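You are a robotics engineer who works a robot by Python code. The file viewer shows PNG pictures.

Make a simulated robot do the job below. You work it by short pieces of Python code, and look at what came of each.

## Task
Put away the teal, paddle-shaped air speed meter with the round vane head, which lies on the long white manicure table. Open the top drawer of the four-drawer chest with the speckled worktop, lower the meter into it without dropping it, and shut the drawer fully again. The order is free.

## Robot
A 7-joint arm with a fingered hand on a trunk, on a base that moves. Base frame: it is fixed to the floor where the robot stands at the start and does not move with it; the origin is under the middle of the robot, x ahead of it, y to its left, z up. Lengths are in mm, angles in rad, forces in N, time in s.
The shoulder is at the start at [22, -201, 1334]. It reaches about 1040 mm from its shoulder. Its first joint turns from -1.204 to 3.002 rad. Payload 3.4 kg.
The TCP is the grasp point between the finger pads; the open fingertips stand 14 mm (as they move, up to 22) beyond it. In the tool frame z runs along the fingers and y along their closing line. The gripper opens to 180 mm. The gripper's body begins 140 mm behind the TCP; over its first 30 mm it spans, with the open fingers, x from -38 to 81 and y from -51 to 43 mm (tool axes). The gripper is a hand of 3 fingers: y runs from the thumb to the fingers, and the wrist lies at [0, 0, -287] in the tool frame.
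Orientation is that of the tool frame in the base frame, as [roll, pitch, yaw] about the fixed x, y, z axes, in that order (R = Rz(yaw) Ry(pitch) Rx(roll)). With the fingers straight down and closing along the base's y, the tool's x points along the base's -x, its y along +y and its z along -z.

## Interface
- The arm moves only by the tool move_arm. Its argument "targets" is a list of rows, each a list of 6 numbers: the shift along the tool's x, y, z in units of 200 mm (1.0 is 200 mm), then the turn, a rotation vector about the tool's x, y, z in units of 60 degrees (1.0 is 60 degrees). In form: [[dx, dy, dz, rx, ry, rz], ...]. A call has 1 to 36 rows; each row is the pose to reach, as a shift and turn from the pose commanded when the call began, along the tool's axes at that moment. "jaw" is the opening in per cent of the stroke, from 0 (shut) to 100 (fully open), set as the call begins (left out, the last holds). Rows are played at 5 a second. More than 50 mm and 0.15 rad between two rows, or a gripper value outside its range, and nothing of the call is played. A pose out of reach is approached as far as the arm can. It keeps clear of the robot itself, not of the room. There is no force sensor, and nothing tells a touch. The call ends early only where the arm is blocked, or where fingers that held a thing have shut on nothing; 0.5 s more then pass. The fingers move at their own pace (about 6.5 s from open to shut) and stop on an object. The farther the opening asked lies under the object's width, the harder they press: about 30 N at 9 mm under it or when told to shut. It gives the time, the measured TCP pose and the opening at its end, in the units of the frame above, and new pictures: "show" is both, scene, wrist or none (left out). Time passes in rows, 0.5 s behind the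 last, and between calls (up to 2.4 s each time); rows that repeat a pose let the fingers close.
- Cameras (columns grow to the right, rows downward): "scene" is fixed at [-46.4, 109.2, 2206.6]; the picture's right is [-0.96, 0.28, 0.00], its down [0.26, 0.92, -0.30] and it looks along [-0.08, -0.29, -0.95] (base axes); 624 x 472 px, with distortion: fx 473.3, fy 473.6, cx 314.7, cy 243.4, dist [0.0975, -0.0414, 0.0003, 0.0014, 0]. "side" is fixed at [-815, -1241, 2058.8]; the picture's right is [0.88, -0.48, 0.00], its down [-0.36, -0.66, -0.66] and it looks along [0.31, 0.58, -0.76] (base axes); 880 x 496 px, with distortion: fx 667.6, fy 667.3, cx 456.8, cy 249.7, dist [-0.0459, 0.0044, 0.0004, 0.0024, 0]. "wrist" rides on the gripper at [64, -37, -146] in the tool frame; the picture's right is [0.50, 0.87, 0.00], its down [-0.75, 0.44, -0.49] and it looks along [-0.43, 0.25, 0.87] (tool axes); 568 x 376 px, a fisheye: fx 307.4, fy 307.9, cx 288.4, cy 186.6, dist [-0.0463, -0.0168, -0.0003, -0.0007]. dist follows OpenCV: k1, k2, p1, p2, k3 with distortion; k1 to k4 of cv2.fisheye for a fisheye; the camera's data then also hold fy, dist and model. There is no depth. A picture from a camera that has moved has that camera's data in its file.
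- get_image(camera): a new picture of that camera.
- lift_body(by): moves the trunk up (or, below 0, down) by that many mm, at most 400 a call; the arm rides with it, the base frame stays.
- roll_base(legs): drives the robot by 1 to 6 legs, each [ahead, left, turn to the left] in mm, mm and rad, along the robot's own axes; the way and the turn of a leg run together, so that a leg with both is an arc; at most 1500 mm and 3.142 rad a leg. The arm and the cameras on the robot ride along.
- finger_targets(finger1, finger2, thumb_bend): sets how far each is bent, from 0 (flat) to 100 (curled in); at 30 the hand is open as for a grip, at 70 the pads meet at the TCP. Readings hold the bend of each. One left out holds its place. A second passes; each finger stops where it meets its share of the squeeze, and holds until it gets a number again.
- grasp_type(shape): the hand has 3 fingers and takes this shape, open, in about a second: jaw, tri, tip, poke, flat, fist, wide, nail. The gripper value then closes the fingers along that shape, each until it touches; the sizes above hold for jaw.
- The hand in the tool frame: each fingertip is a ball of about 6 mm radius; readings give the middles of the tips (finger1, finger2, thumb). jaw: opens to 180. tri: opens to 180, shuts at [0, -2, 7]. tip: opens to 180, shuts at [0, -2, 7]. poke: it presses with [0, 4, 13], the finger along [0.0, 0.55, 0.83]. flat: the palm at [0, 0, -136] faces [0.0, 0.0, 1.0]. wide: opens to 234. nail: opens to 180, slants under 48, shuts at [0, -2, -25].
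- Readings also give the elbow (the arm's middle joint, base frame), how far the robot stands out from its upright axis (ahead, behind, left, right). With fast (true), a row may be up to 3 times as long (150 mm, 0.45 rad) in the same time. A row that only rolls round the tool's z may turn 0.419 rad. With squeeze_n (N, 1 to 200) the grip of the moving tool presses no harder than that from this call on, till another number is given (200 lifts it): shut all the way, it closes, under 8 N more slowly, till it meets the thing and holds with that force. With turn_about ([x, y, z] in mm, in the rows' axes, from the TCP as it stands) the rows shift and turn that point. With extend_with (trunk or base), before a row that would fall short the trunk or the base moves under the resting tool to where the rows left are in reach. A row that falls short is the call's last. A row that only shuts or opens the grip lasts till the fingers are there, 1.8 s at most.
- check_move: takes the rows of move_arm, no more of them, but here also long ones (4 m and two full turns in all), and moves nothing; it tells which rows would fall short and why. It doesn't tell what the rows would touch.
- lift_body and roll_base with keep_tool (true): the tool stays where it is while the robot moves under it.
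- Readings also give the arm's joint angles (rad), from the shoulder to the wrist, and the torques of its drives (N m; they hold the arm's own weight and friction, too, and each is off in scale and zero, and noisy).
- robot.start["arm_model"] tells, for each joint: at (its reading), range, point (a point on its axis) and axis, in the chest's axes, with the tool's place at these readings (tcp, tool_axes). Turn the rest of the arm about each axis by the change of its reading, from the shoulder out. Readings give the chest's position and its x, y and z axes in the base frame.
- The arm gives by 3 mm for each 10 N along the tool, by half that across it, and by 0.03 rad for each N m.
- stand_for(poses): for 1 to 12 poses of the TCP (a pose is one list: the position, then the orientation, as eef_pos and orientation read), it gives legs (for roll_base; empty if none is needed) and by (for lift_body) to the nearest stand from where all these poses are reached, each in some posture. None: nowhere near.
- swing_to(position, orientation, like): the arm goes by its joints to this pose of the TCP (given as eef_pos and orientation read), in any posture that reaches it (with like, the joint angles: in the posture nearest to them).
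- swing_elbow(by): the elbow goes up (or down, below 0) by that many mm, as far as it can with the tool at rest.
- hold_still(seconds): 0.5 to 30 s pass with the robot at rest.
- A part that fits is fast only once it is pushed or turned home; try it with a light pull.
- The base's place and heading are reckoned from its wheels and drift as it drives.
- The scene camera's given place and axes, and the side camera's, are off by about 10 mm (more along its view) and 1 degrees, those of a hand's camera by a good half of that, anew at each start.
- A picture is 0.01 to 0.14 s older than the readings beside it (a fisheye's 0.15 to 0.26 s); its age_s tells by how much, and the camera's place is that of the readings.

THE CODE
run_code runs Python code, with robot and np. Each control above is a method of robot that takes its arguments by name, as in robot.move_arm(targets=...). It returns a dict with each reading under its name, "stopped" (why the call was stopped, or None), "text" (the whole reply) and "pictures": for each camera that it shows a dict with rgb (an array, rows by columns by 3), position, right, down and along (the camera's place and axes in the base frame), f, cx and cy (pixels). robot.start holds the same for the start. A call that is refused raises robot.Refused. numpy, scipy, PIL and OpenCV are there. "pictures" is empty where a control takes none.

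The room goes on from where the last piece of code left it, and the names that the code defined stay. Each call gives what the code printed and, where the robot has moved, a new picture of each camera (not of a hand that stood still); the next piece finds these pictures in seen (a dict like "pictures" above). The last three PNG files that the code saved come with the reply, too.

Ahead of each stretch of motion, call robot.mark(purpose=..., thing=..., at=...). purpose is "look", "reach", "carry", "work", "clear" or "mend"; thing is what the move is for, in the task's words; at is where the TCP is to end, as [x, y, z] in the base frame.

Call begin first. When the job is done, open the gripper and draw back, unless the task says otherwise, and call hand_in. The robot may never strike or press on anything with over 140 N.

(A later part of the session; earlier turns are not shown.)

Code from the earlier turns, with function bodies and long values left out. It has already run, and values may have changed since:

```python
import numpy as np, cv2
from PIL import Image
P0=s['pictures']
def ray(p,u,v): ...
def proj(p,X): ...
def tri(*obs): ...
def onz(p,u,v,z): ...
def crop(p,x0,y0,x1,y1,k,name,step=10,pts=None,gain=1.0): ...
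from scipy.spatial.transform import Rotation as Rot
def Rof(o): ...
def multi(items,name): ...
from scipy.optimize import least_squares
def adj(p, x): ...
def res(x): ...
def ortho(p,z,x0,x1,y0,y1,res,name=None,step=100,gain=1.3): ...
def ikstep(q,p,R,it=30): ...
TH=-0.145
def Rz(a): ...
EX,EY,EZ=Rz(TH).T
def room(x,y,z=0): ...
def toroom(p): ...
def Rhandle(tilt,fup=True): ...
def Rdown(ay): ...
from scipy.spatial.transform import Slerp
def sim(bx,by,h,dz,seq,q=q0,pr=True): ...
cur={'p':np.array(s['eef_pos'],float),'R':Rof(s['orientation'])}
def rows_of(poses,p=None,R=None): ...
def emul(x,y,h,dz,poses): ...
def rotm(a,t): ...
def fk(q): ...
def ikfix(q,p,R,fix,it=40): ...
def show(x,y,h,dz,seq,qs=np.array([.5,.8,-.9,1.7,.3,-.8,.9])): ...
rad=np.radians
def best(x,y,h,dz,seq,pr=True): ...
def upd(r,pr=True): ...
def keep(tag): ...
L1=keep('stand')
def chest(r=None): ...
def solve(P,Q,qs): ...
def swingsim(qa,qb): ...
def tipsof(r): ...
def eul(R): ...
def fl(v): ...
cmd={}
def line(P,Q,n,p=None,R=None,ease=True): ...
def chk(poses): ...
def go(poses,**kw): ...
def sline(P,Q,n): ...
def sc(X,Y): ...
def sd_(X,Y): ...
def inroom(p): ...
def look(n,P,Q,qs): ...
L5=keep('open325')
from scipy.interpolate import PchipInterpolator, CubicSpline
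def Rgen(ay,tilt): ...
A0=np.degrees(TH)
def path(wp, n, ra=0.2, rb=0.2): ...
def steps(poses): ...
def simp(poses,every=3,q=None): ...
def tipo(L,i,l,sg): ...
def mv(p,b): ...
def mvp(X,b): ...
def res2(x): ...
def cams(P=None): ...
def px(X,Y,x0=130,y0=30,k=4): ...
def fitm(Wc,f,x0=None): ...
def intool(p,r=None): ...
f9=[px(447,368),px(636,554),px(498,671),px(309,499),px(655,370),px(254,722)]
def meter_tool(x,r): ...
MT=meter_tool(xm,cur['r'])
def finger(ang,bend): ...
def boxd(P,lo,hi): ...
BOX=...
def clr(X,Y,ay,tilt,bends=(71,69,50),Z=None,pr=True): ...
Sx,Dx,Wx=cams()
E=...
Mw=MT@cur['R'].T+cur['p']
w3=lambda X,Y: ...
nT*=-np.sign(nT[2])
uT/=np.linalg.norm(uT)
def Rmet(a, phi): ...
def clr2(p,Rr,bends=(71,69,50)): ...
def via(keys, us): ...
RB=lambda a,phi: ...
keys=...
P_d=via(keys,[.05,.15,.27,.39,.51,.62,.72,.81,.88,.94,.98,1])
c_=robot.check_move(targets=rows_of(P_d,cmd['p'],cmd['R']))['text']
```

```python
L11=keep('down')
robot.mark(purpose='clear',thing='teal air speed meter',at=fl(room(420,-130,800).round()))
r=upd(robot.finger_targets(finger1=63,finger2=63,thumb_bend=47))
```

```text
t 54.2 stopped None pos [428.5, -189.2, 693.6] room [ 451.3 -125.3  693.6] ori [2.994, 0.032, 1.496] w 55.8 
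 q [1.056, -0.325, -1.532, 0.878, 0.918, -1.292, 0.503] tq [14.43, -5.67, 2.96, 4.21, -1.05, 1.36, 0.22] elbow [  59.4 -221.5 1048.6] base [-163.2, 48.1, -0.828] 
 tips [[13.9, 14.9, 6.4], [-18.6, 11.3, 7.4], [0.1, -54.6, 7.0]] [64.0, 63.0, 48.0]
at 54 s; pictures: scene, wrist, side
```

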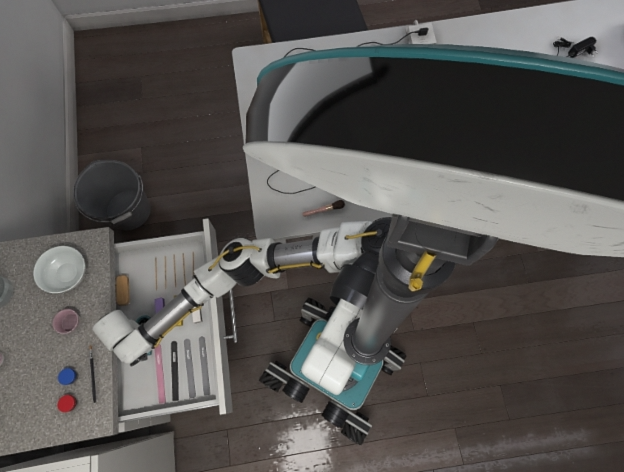

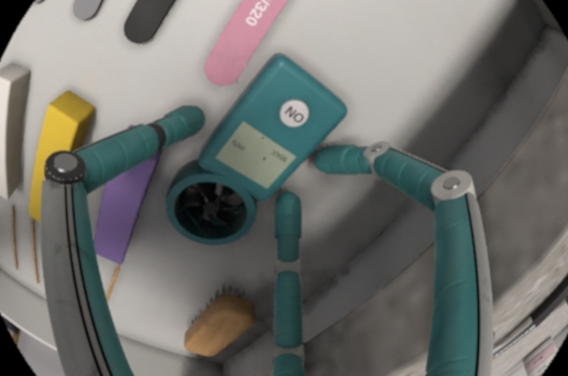

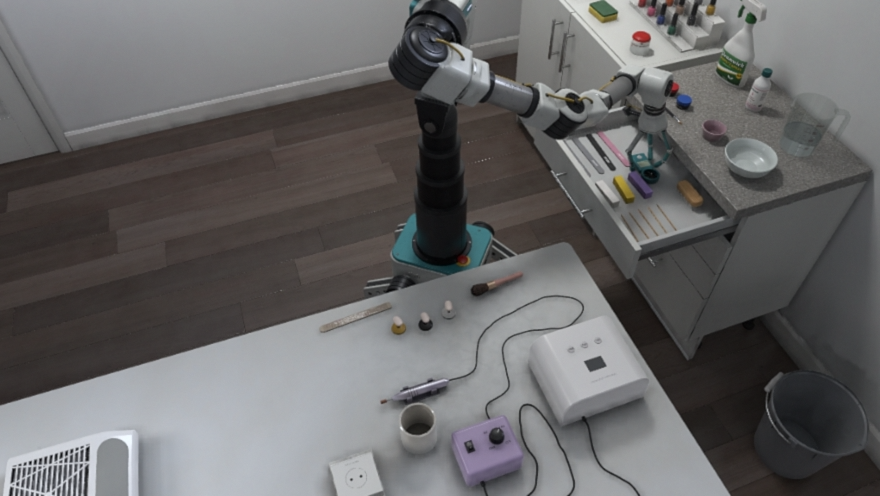

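```python
L12=keep('released')
BOX.update(front=([184,-468,643],[206,130,757]),bar=([144,-270,693],[155,-69,704]))
Rq=Rgen(A0,30)
keys=[(0,[452.5,-126,692],cmd['R']),(.14,[453.5,-126.5,716],RB(14,12)),(.27,[432,-130,765],Rgen(A0+2,71)),(.45,[345,-150,812],Rgen(A0,55)),(.64,[235,-168,832],Rgen(A0,36)),(.8,[158,-170,800],Rgen(A0,28)),(1,[150,-170,728],Rq)]
u=np.linspace(0,1,27)[1:];u=np.interp(u,[0,.08,.92,.96,1],[0,.05,.955,.987,1])
P_w=via(keys,u);steps(P_w)
F=[finger(a,b) for a,b in zip((30,150,270),(63,63,47))];FPt=np.vstack([f[0] for f in F]+[[[64,-37,-146],[75,-43,-165],[0,0,-165]]]);FRt=np.hstack([f[1] for f in F]+[[20,20,45]])
for P,Q in P_w:
    A=toroom(FPt@Q.T+P);print(toroom(P).round(),{k:round(float((boxd(A,*BOX[k])-FRt).min())) for k in('top','purple','front','bar')})
q=simp(P_w,3);PE=room(498,-170,728);simp([(room(x,-170,728),Rq) for x in(250,350,450,498)],1,q)
A=toroom(FPt@Rq.T+PE);print('end: worktop',(boxd(A,*BOX['top'])-FRt).min(),'bar',(boxd(A-[325.5,0,0],*BOX['bar'])-FRt).min(),'front',(boxd(A-[325.5,0,0],*BOX['front'])-FRt).min())
chk(P_w+[(PE,Rq)])
```

```text
26 rows; max step 26.3 0.072
[ 453. -126.  694.] {'top': 2, 'purple': 15, 'front': 149, 'bar': 207}
[ 453. -126.  697.] {'top': 3, 'purple': 15, 'front': 149, 'bar': 207}
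[ 453. -126.  704.] {'top': 5, 'purple': 15, 'front': 148, 'bar': 207}
[ 454. -126.  714.] {'top': 6, 'purple': 15, 'front': 147, 'bar': 208}
[ 452. -127.  726.] {'top': 11, 'purple': 17, 'front': 145, 'bar': 208}
[ 445. -128.  742.] {'top': 21, 'purple': 25, 'front': 140, 'bar': 206}
[ 436. -129.  760.] {'top': 29, 'purple': 37, 'front': 134, 'bar': 203}
[ 424. -132.  773.] {'top': 40, 'purple': 46, 'front': 125, 'bar': 196}
[ 407. -136.  786.] {'top': 58, 'purple': 55, 'front': 111, 'bar': 183}
[ 385. -141.  797.] {'top': 80, 'purple': 67, 'front': 95, 'bar': 169}
[ 362. -146.  807.] {'top': 104, 'purple': 82, 'front': 80, 'bar': 154}
[ 339. -151.  814.] {'top': 127, 'purple': 97, 'front': 65, 'bar': 139}
[ 316. -156.  820.] {'top': 152, 'purple': 114, 'front': 51, 'bar': 124}
[ 291. -161.  825.] {'top': 178, 'purple': 132, 'front': 39, 'bar': 111}
[ 266. -165.  830.] {'top': 203, 'purple': 151, 'front': 28, 'bar': 99}
[ 242. -168.  832.] {'top': 227, 'purple': 168, 'front': 19, 'bar': 88}
[ 219. -169.  830.] {'top': 250, 'purple': 185, 'front': 15, 'bar': 77}
[ 194. -169.  823.] {'top': 275, 'purple': 201, 'front': 15, 'bar': 62}
[ 172. -170.  813.] {'top': 296, 'purple': 213, 'front': 29, 'bar': 49}
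[ 159. -170.  802.] {'top': 309, 'purple': 218, 'front': 40, 'bar': 38}
[ 156. -170.  791.] {'top': 312, 'purple': 216, 'front': 37, 'bar': 27}
[ 153. -170.  778.] {'top': 314, 'purple': 212, 'front': 27, 'bar': 17}
[ 152. -170.  763.] {'top': 316, 'purple': 208, 'front': 18, 'bar': 9}
[ 150. -170.  746.] {'top': 317, 'purple': 204, 'front': 15, 'bar': 9}
[ 150. -170.  734.] {'top': 318, 'purple': 201, 'front': 16, 'bar': 14}
[ 150. -170.  728.] {'top': 318, 'purple': 200, 'front': 16, 'bar': 18}
0 [ 453. -126.  694.] [ 1.04 -0.28 -1.53  0.95  0.89 -1.28  0.54] e0.000 m0.12 elb [  58. -232. 1041.] wr [ 401. -119.  976.]
3 [ 454. -126.  714.] [ 1.05 -0.22 -1.53  1.1   0.83 -1.29  0.61] e0.000 m0.19 elb [  49. -254. 1038.] wr [ 386. -116.  992.]
6 [ 436. -129.  760.] [ 1.04 -0.07 -1.48  1.39  0.77 -1.34  0.73] e0.000 m0.33 elb [  22. -304. 1031.] wr [ 345. -131. 1032.]
9 [ 385. -141.  797.] [ 0.97  0.15 -1.49  1.79  0.56 -1.35  0.9 ] e0.000 m0.56 elb [ -42. -362. 1007.] wr [ 248. -143. 1049.]
12 [ 316. -156.  820.] [ 0.84  0.39 -1.54  2.11  0.24 -1.3   1.02] e0.000 m0.40 elb [-132. -402.  980.] wr [ 130. -156. 1039.]
15 [ 242. -168.  832.] [ 0.65  0.62 -1.59  2.28 -0.2  -1.13  1.11] e0.000 m0.23 elb [-244. -418.  964.] wr [  14. -168. 1006.]
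18 [ 172. -170.  813.] [ 0.44  0.81 -1.61  2.29 -0.61 -0.93  1.27] e0.000 m0.23 elb [-341. -412.  969.] wr [ -76. -170.  959.]
21 [ 153. -170.  778.] [ 0.35  0.84 -1.59  2.18 -0.79 -0.81  1.4 ] e0.000 m0.33 elb [-367. -402.  968.] wr [ -98. -170.  916.]
24 [ 150. -170.  734.] [ 0.32  0.81 -1.58  2.06 -0.85 -0.75  1.48] e0.000 m0.45 elb [-367. -393.  959.] wr [ -99. -170.  876.]
25 [ 150. -170.  728.] [ 0.31  0.81 -1.57  2.04 -0.86 -0.74  1.49] e0.000 m0.47 elb [-367. -391.  958.] wr [ -99. -170.  872.]
0 [ 250. -170.  728.] [ 0.46  0.61 -1.56  1.91 -0.63 -0.75  1.37] e0.000 m0.60 elb [-284. -380.  931.] wr [   1. -170.  872.]
1 [ 350. -170.  728.] [ 0.59  0.42 -1.55  1.71 -0.47 -0.72  1.32] e0.000 m0.81 elb [-198. -363.  925.] wr [ 101. -170.  872.]
2 [ 450. -170.  728.] [ 0.7   0.21 -1.54  1.42 -0.35 -0.63  1.29] e0.000 m0.62 elb [-115. -333.  934.] wr [ 201. -170.  872.]
3 [ 498. -170.  728.] [ 0.75  0.11 -1.53  1.25 -0.3  -0.56  1.29] e0.000 m0.51 elb [ -75. -311.  943.] wr [ 249. -170.  872.]
end: worktop -3.0321030606503543 bar 8.487091398968342 front -6.800000000000011
every row is in reach
fingertips at the last pose, as now bent (base frame): [[484.0, -228.0, 738.0], [477.0, -261.0, 734.0], [448.0, -237.0, 678.0]]
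at 54 s; pictures: scene, wrist, side
```

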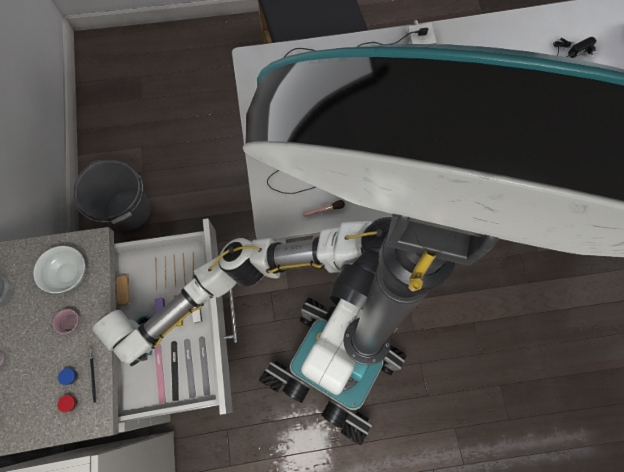

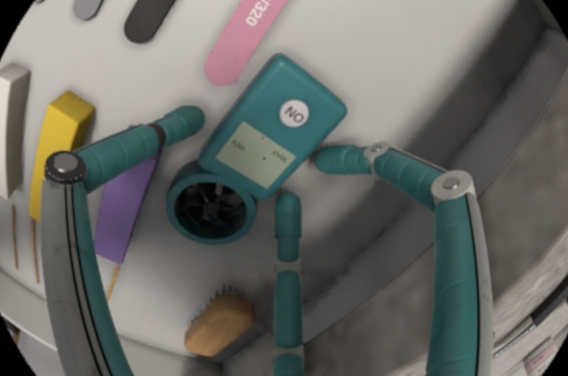

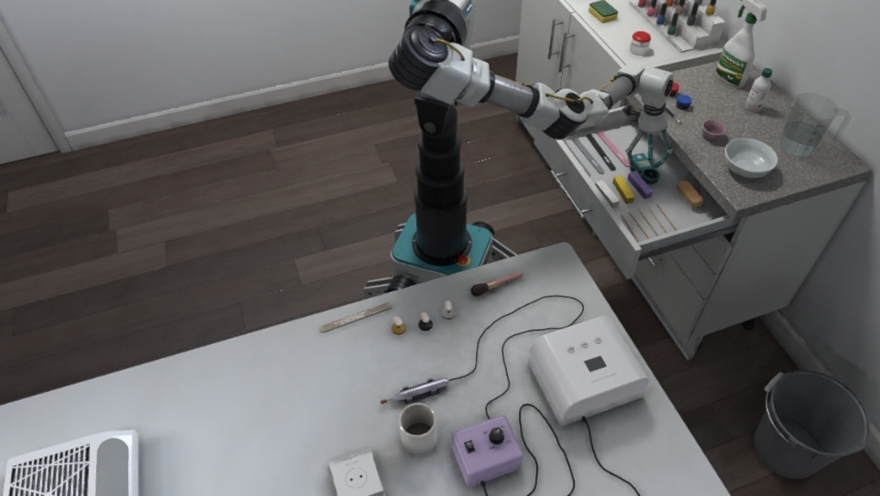

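```python
keys=[(0,[452.5,-126,692],cmd['R']),(.14,[453.5,-126.5,717],RB(14,12)),(.27,[432,-130,768],Rgen(A0+2,71)),(.44,[345,-150,820],Rgen(A0,55)),(.62,[232,-168,845],Rgen(A0,36)),(.79,[146,-170,808],Rgen(A0,28)),(1,[142,-170,711],Rq)]
u=np.linspace(0,1,24)[1:];u=np.interp(u,[0,.09,.91,.957,1],[0,.06,.95,.987,1])
P_w=via(keys,u);steps(P_w)
print({k:min(round(float((boxd(toroom(FPt@Q.T+P),*BOX[k])-FRt).min())) for P,Q in P_w) for k in('top','purple','front','bar')})
PE=room(497,-170,711);A=toroom(FPt@Rq.T+PE);print('end: worktop',(boxd(A,*BOX['top'])-FRt).min(),'bar',(boxd(A-[325.5,0,0],*BOX['bar'])-FRt).min(),'front',(boxd(A-[325.5,0,0],*BOX['front'])-FRt).min())
c_=robot.check_move(targets=rows_of(P_w+[(PE,Rq)],cmd['p'],cmd['R']))['text'];print(c_)
if c_.startswith('every'):
    robot.mark(purpose='reach',thing='front of the top drawer',at=fl(P_w[-1][0].round()))
    go(P_w)
```

```text
23 rows; max step 32.4 0.087
{'top': 2, 'purple': 15, 'front': 24, 'bar': 7}
end: worktop 9.50685579994305 bar 21.683967647450725 front -5.800000000000011
every row is in reach
fingertips at the last pose, as now bent (base frame): [[483.0, -228.0, 721.0], [476.0, -261.0, 717.0], [447.0, -237.0, 661.0]]
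t 59.3 stopped None pos [115.6, -188.0, 711.7] room [ 141.6 -169.3  711.7] ori [2.093, -0.002, 1.425] w 57.3 
 q [0.33, 0.792, -1.614, 2.002, -0.904, -0.756, 1.543] tq [5.11, 5.63, 1.69, 9.28, -1.18, 0.07, 0.27] elbow [-364.7 -397.3  951.3] base [-163.1, 48.1, -0.828] 
 tips [[18.7, 11.4, 7.6], [-18.6, 11.3, 7.4], [1.1, -57.9, 6.9]] [63.0, 63.0, 47.0]
 miss [-0.3  0.7  0.7] 0.0026
at 59 s; pictures: scene, wrist, side
```

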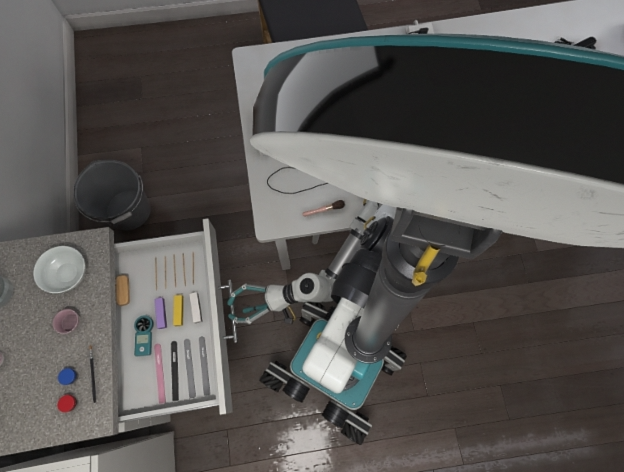

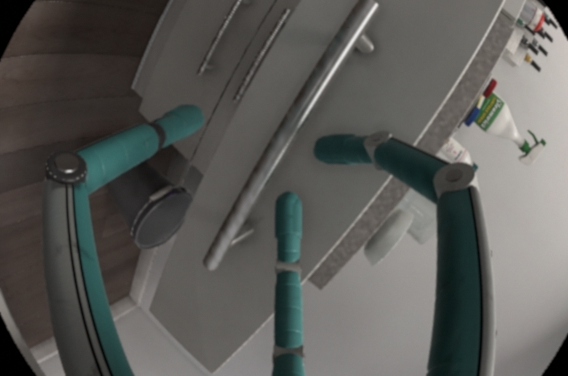

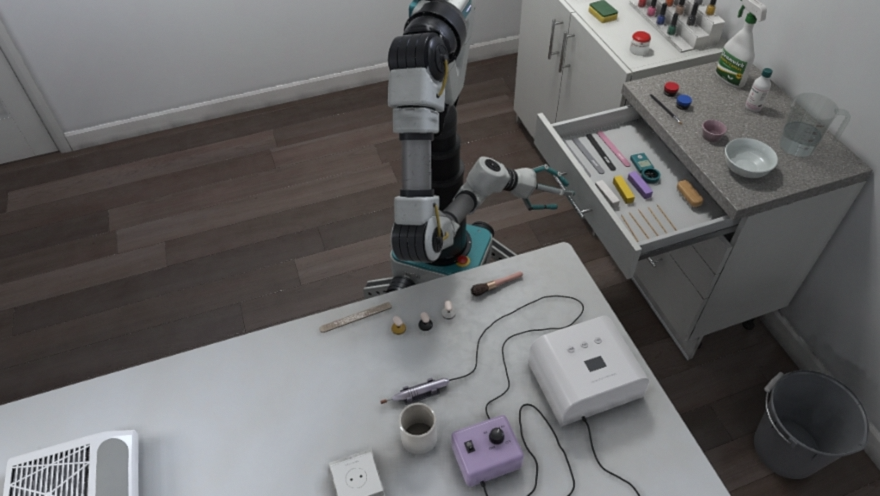

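```python
L13=keep('prepush')
robot.mark(purpose='work',thing='top drawer (push it shut)',at=fl(PE.round()))
d=np.array([5,8,9,9,11,14,18,21,23,24,24,24,24,23,21,19,17,14,12,10,8,6,5,4,2],float);xs=142+np.cumsum(d)*(497-142)/d.sum()
r=go([(room(x,-170,711),Rq) for x in xs])
```

```text
t 64.9 stopped None pos [466.3, -241.5, 712.7] room [ 496.3 -171.6  712.7] ori [2.093, -0.002, 1.423] w 55.1 
 q [0.754, 0.086, -1.564, 1.192, -0.356, -0.543, 1.363] tq [15.44, -5.57, 5.35, 7.73, -1.14, 0.42, 0.23] elbow [ -73.7 -308.4  942.1] base [-163.0, 48.1, -0.828] 
 tips [[18.0, 10.1, 7.2], [-19.5, 10.7, 6.5], [1.1, -57.9, 6.9]] [64.0, 63.0, 47.0]
 miss [-0.9 -1.5  1.7] 0.0037
at 65 s; pictures: scene, wrist, side
```

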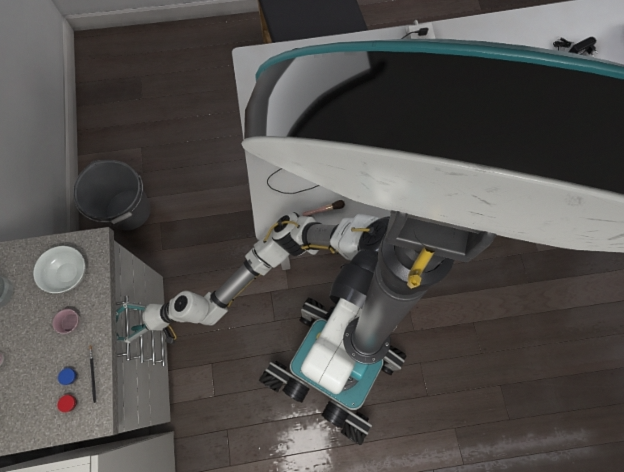

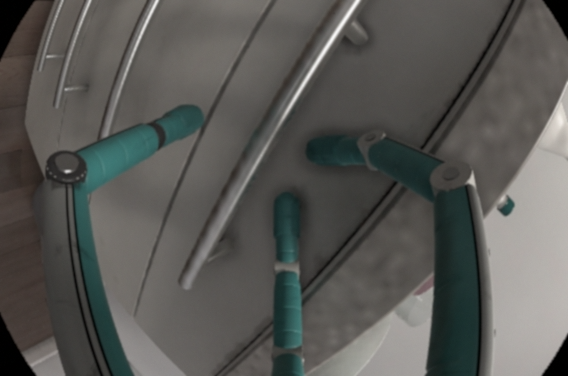

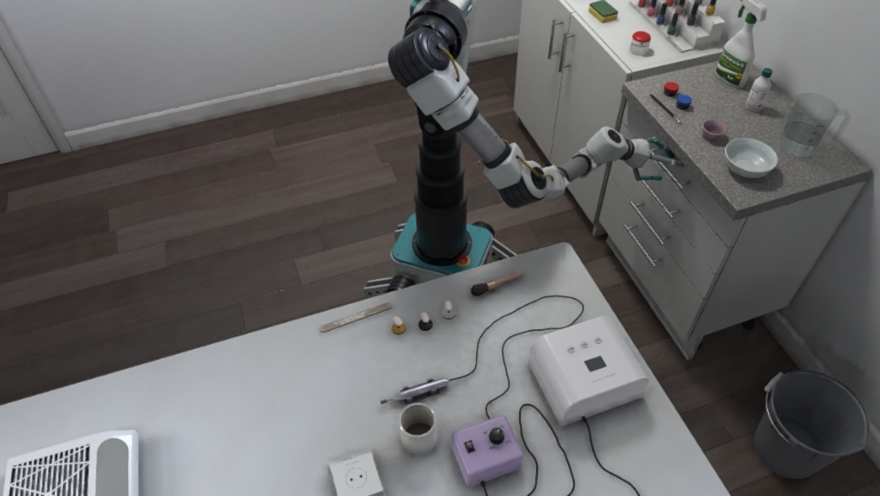

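```python
L14=keep('pushed')
def gray(p):return p['rgb'].astype(np.float32).mean(2)
def shift(a,b,x0,y0,x1,y1):
    ys,xs=np.mgrid[y0:y1,x0:x1].astype(np.float32);from scipy.ndimage import map_coordinates as mcd
    def f(x):return (mcd(b,[ys+x[1],xs+x[0]],order=3)*x[2]+x[3]-a[y0:y1,x0:x1]).ravel()
    return least_squares(f,[.1,.1,1,0],diff_step=None,jac='3-point',x_scale=[1,1,.1,10]).x[:2].round(2)
def cmp_(P):
    a,b=gray(L1['pics']['scene']).astype(float),gray(P['scene']).astype(float)
    print('scene endA',shift(a,b,121,290,132,302),'endB',shift(a,b,122,348,133,364),'ref h2',shift(a,b,136,352,147,367))
    a,b=gray(L1['pics']['side']).astype(float),gray(P['side']).astype(float)
    print('side endA',shift(a,b,675,180,688,193),'ref h2',shift(a,b,664,208,680,221))
cmp_(seen)
def pair(A,B,box,k,name):
    o=[]
    for p in(A,B):
        x0,y0,x1,y1=box;o.append(np.array(Image.fromarray(np.clip(p['rgb'][y0:y1,x0:x1]*1.5,0,255).astype(np.uint8)).resize(((x1-x0)*k,(y1-y0)*k),Image.BICUBIC)))
    Image.fromarray(np.hstack(o)).save(name)
pair(L1['pics']['side'],seen['side'],(660,160,760,290),7,'a.png')
pair(L1['pics']['scene'],seen['scene'],(100,220,175,440),5,'b.png')
print('mm per px',proj(Sx,[room(475,-260,699),room(465,-260,699)]),proj(Dx,[room(475,-260,699),room(465,-260,699)]))
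```

```text
scene endA [0.03 0.05] endB [-0.03  0.01] ref h2 [0.01 0.02]
side endA [-0.14 -0.33] ref h2 [0.02 0.04]
mm per px [[126.20282338 298.32067223]
 [129.47211527 297.8135172 ]] [[680.2390195  186.20580228]
 [677.30700544 187.0387111 ]]
at 65 s; pictures: a.png, b.png
```

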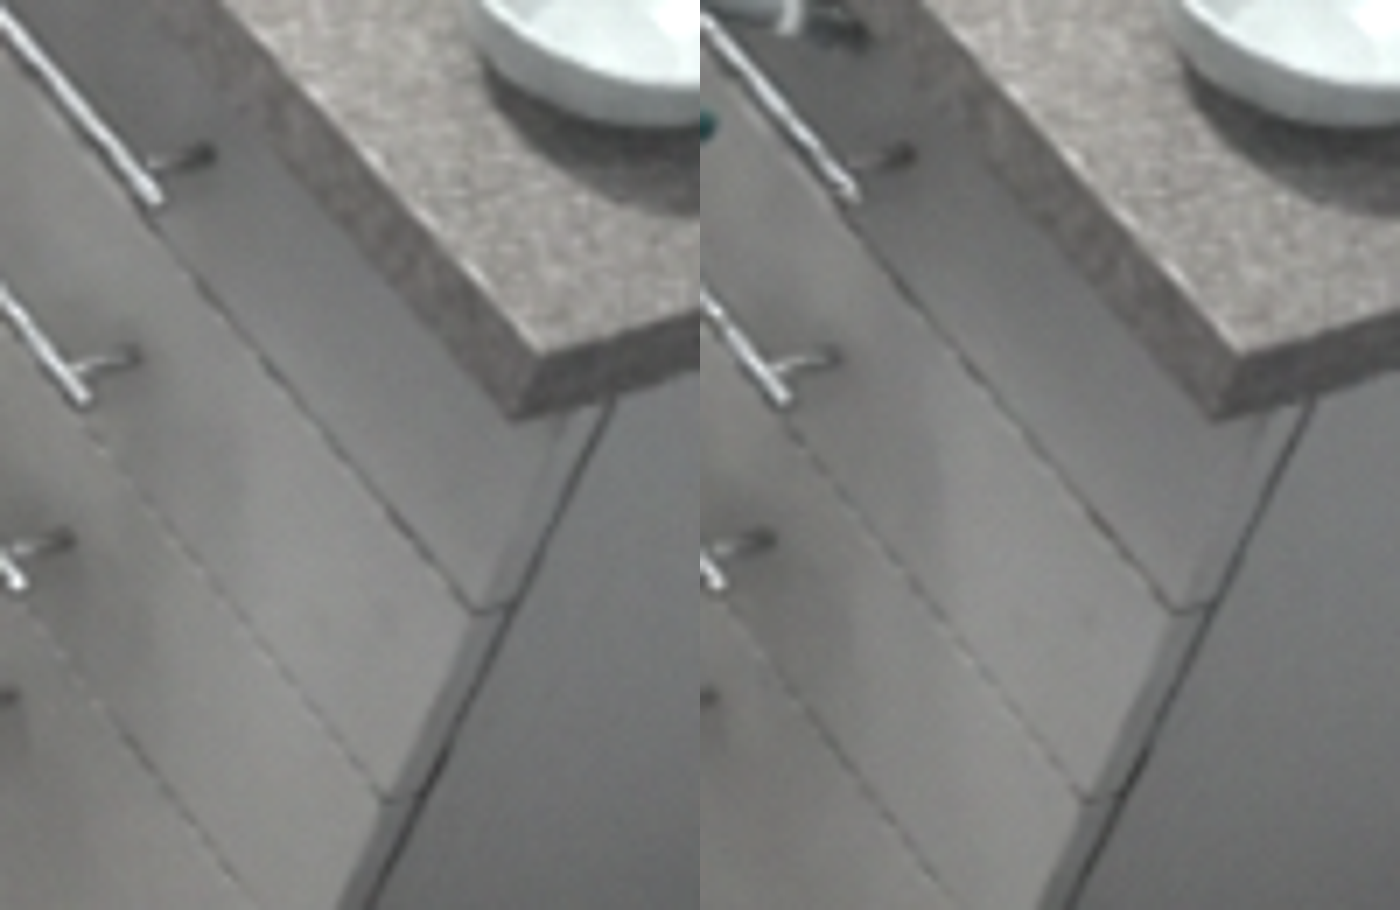

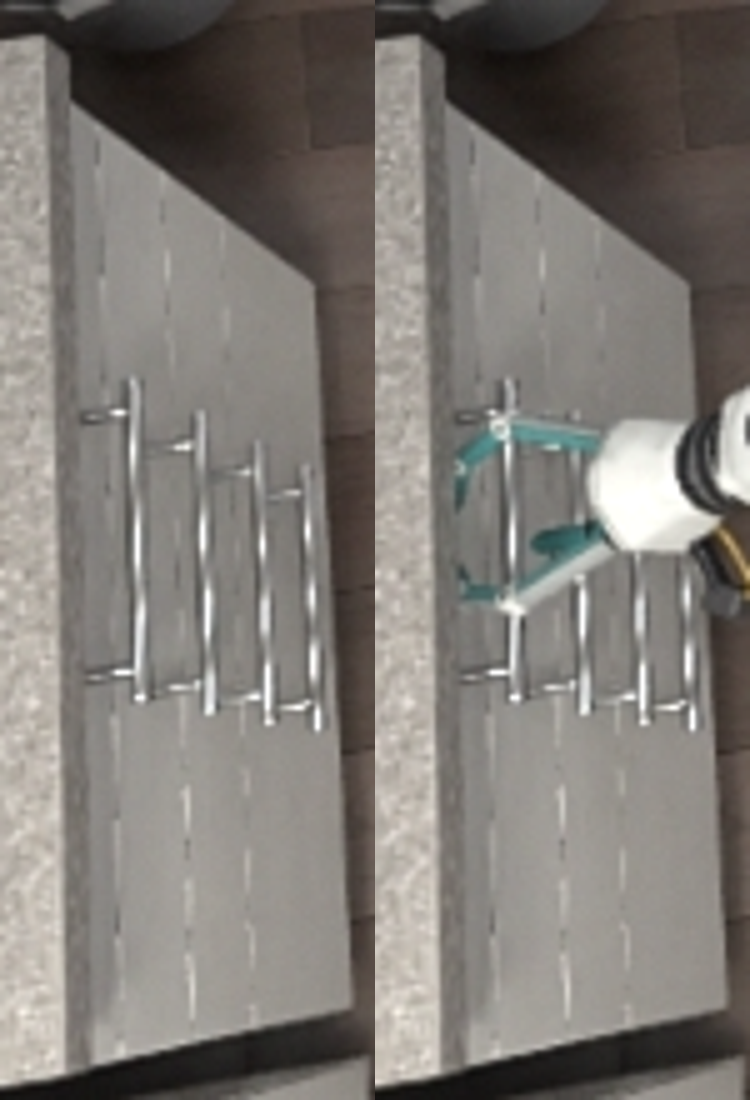

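```python
PB=room(320,-170,785)
robot.mark(purpose='clear',thing='top drawer',at=fl(PB.round()))
r=go(line(PB,Rq,10),jaw=100,show='both')
```

```text
t 67.5 stopped None pos [291.1, -214.2, 783.9] room [ 319.  -169.9  783.9] ori [2.096, -0.004, 1.425] w 179.8 
 q [0.682, 0.492, -1.635, 1.936, -0.387, -0.89, 1.302] tq [10.86, 1.03, 4.68, 9.09, -1.42, 0.05, 0.18] elbow [-203.1 -401.3  953. ] base [-163.0, 48.1, -0.828] 
 tips [[83.9, 47.9, 7.3], [-84.7, 48.6, 7.4], [0.1, -97.3, 6.5]] [30.0, 30.0, 30.0]
 miss [-1.   0.3 -1.1] 0.0044
at 67 s; pictures: scene, wrist, side
```

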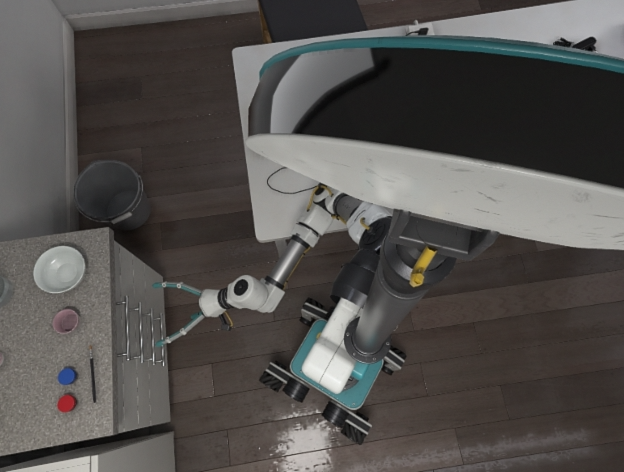

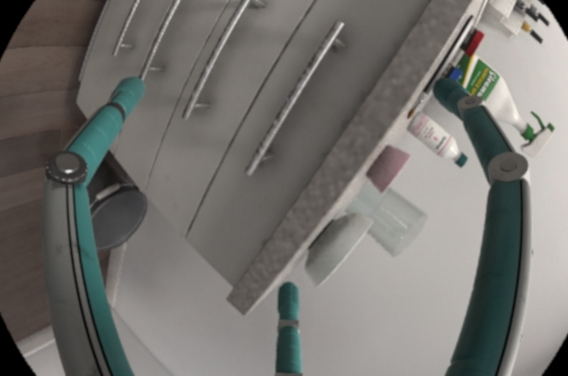

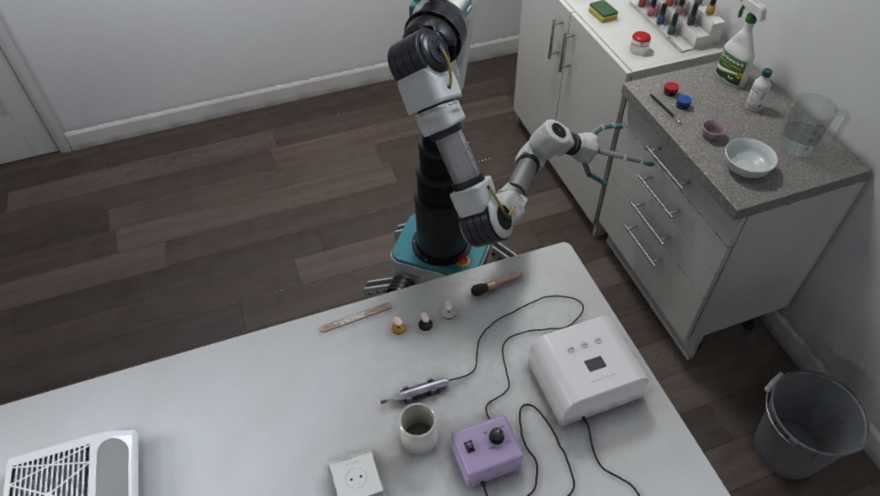

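```python
cmp_(seen)
pair(L1['pics']['side'],seen['side'],(560,0,880,300),3,'a.png')
pair(P0['side'],seen['side'],(250,240,680,496),2,'b.png')
pair(L5['pics']['scene'],L13['pics']['scene'],(105,215,240,430),5,'c.png')
```

```text
scene endA [ 0.01 -0.  ] endB [-0.02  0.  ] ref h2 [-0. -0.]
side endA [-0.02 -0.13] ref h2 [-0.01  0.01]
at 67 s; pictures: a.png, b.png, c.png
```

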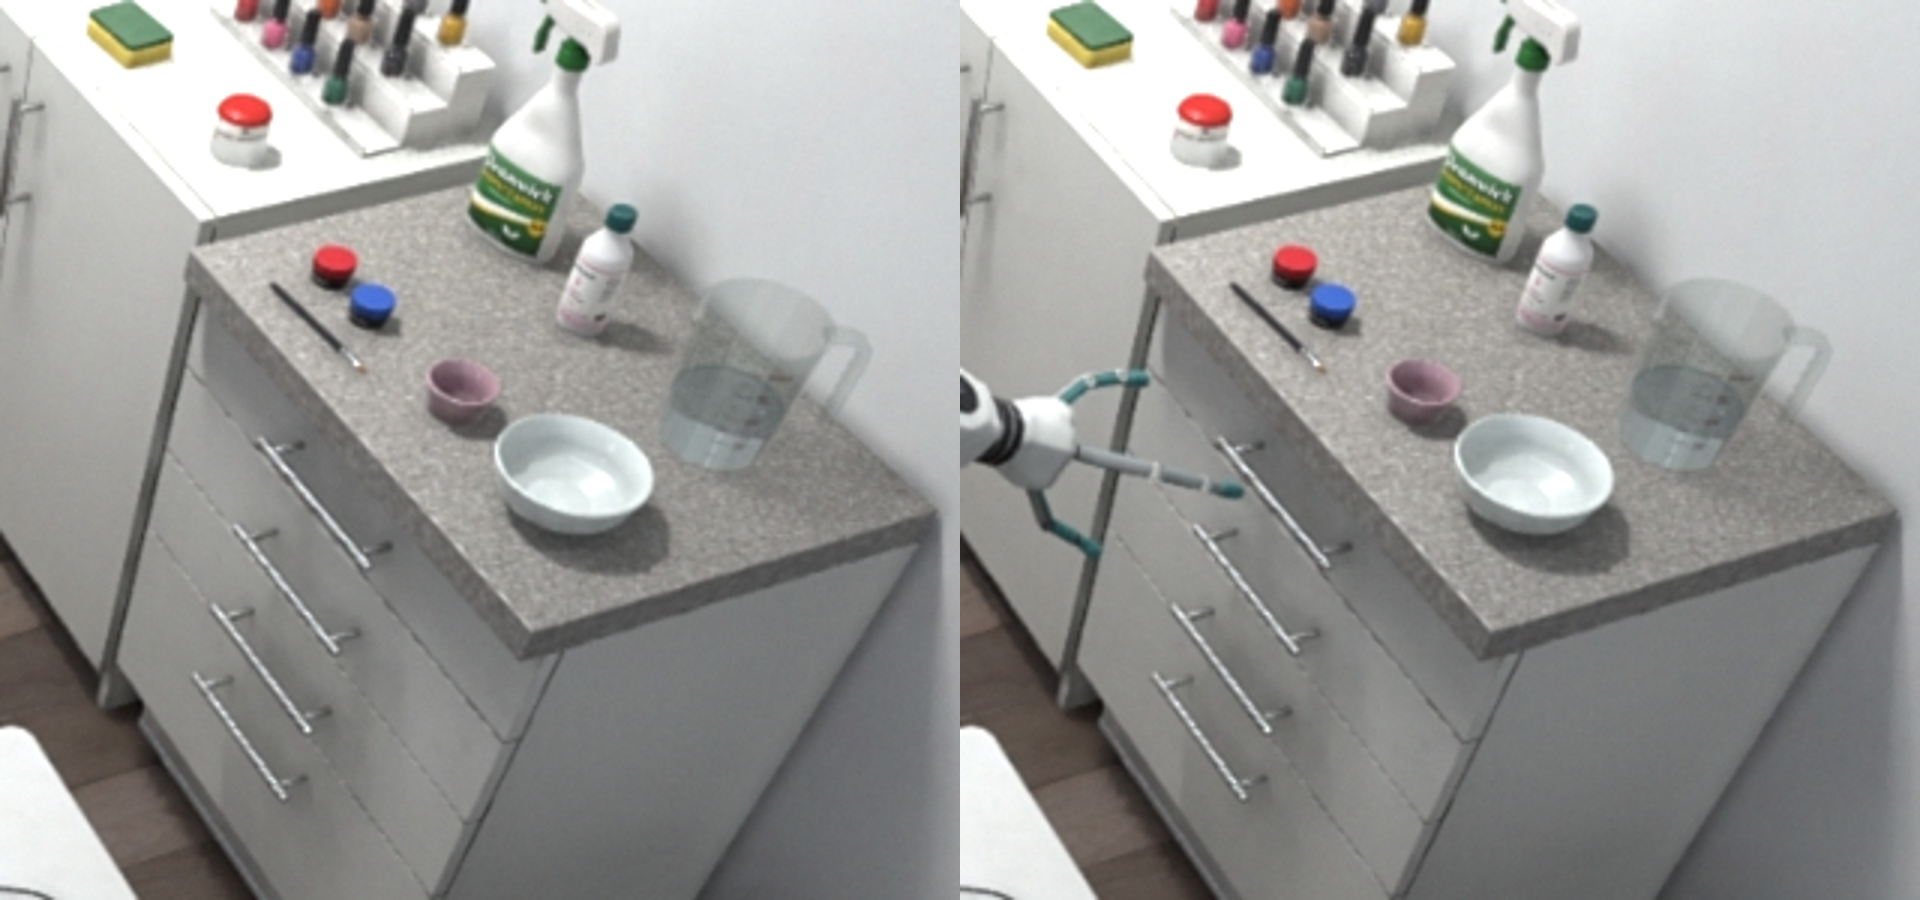

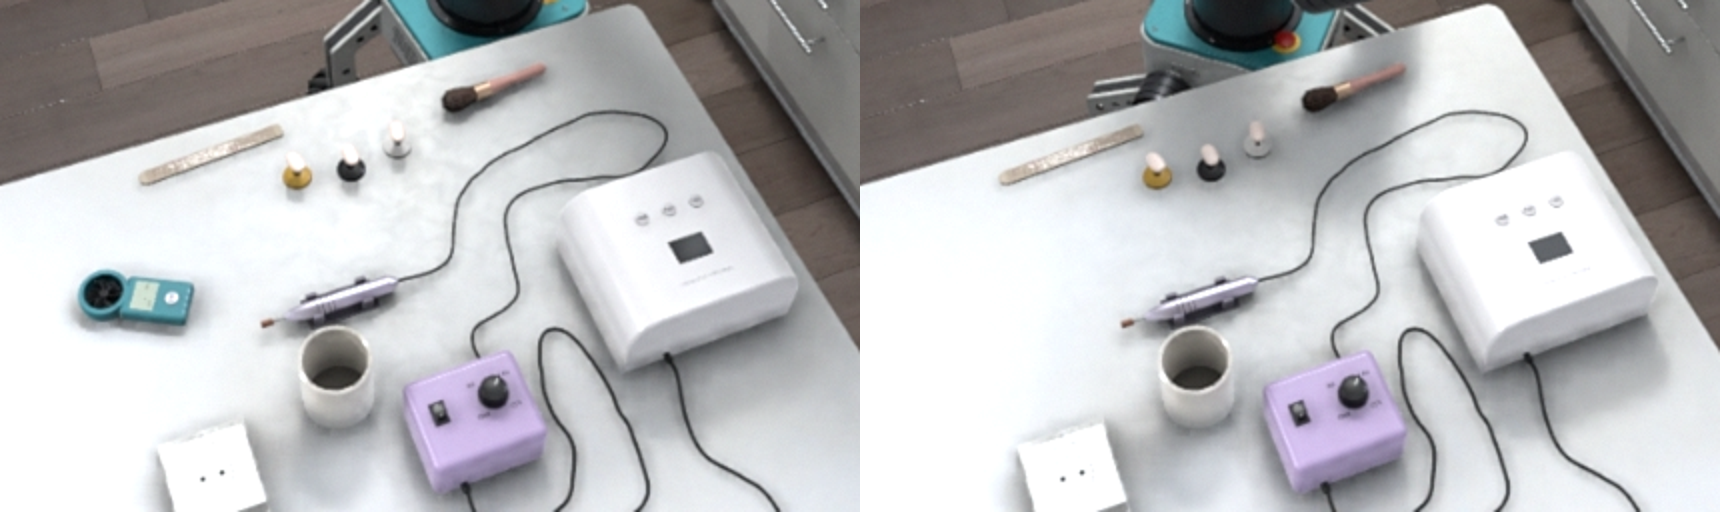

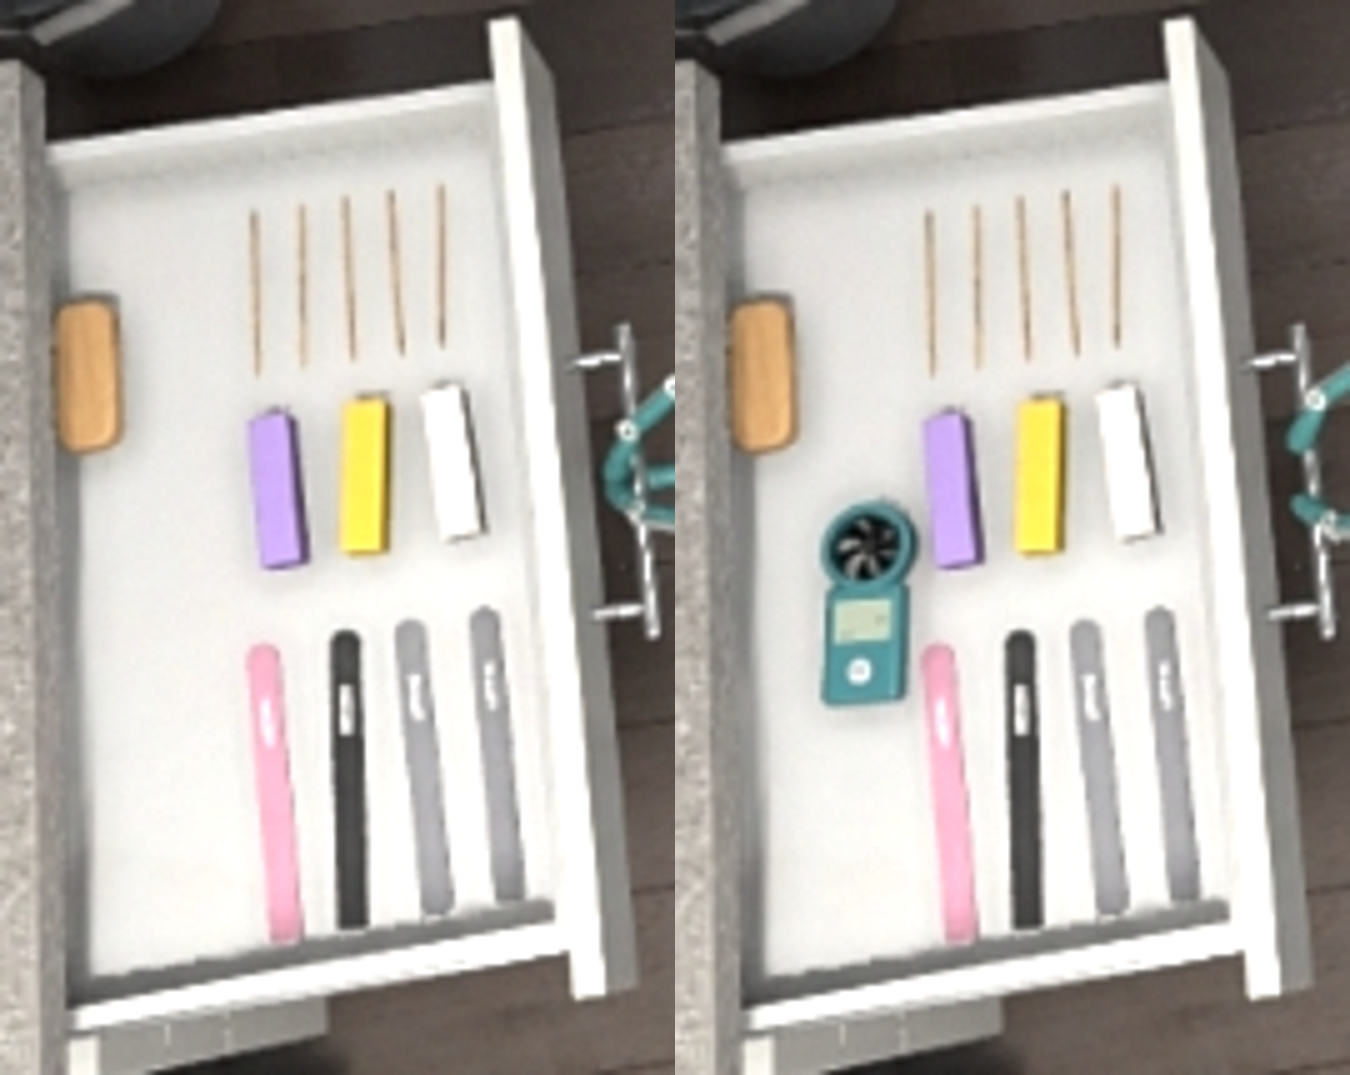

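Request:
hand_in()

```text
Handed in.
```

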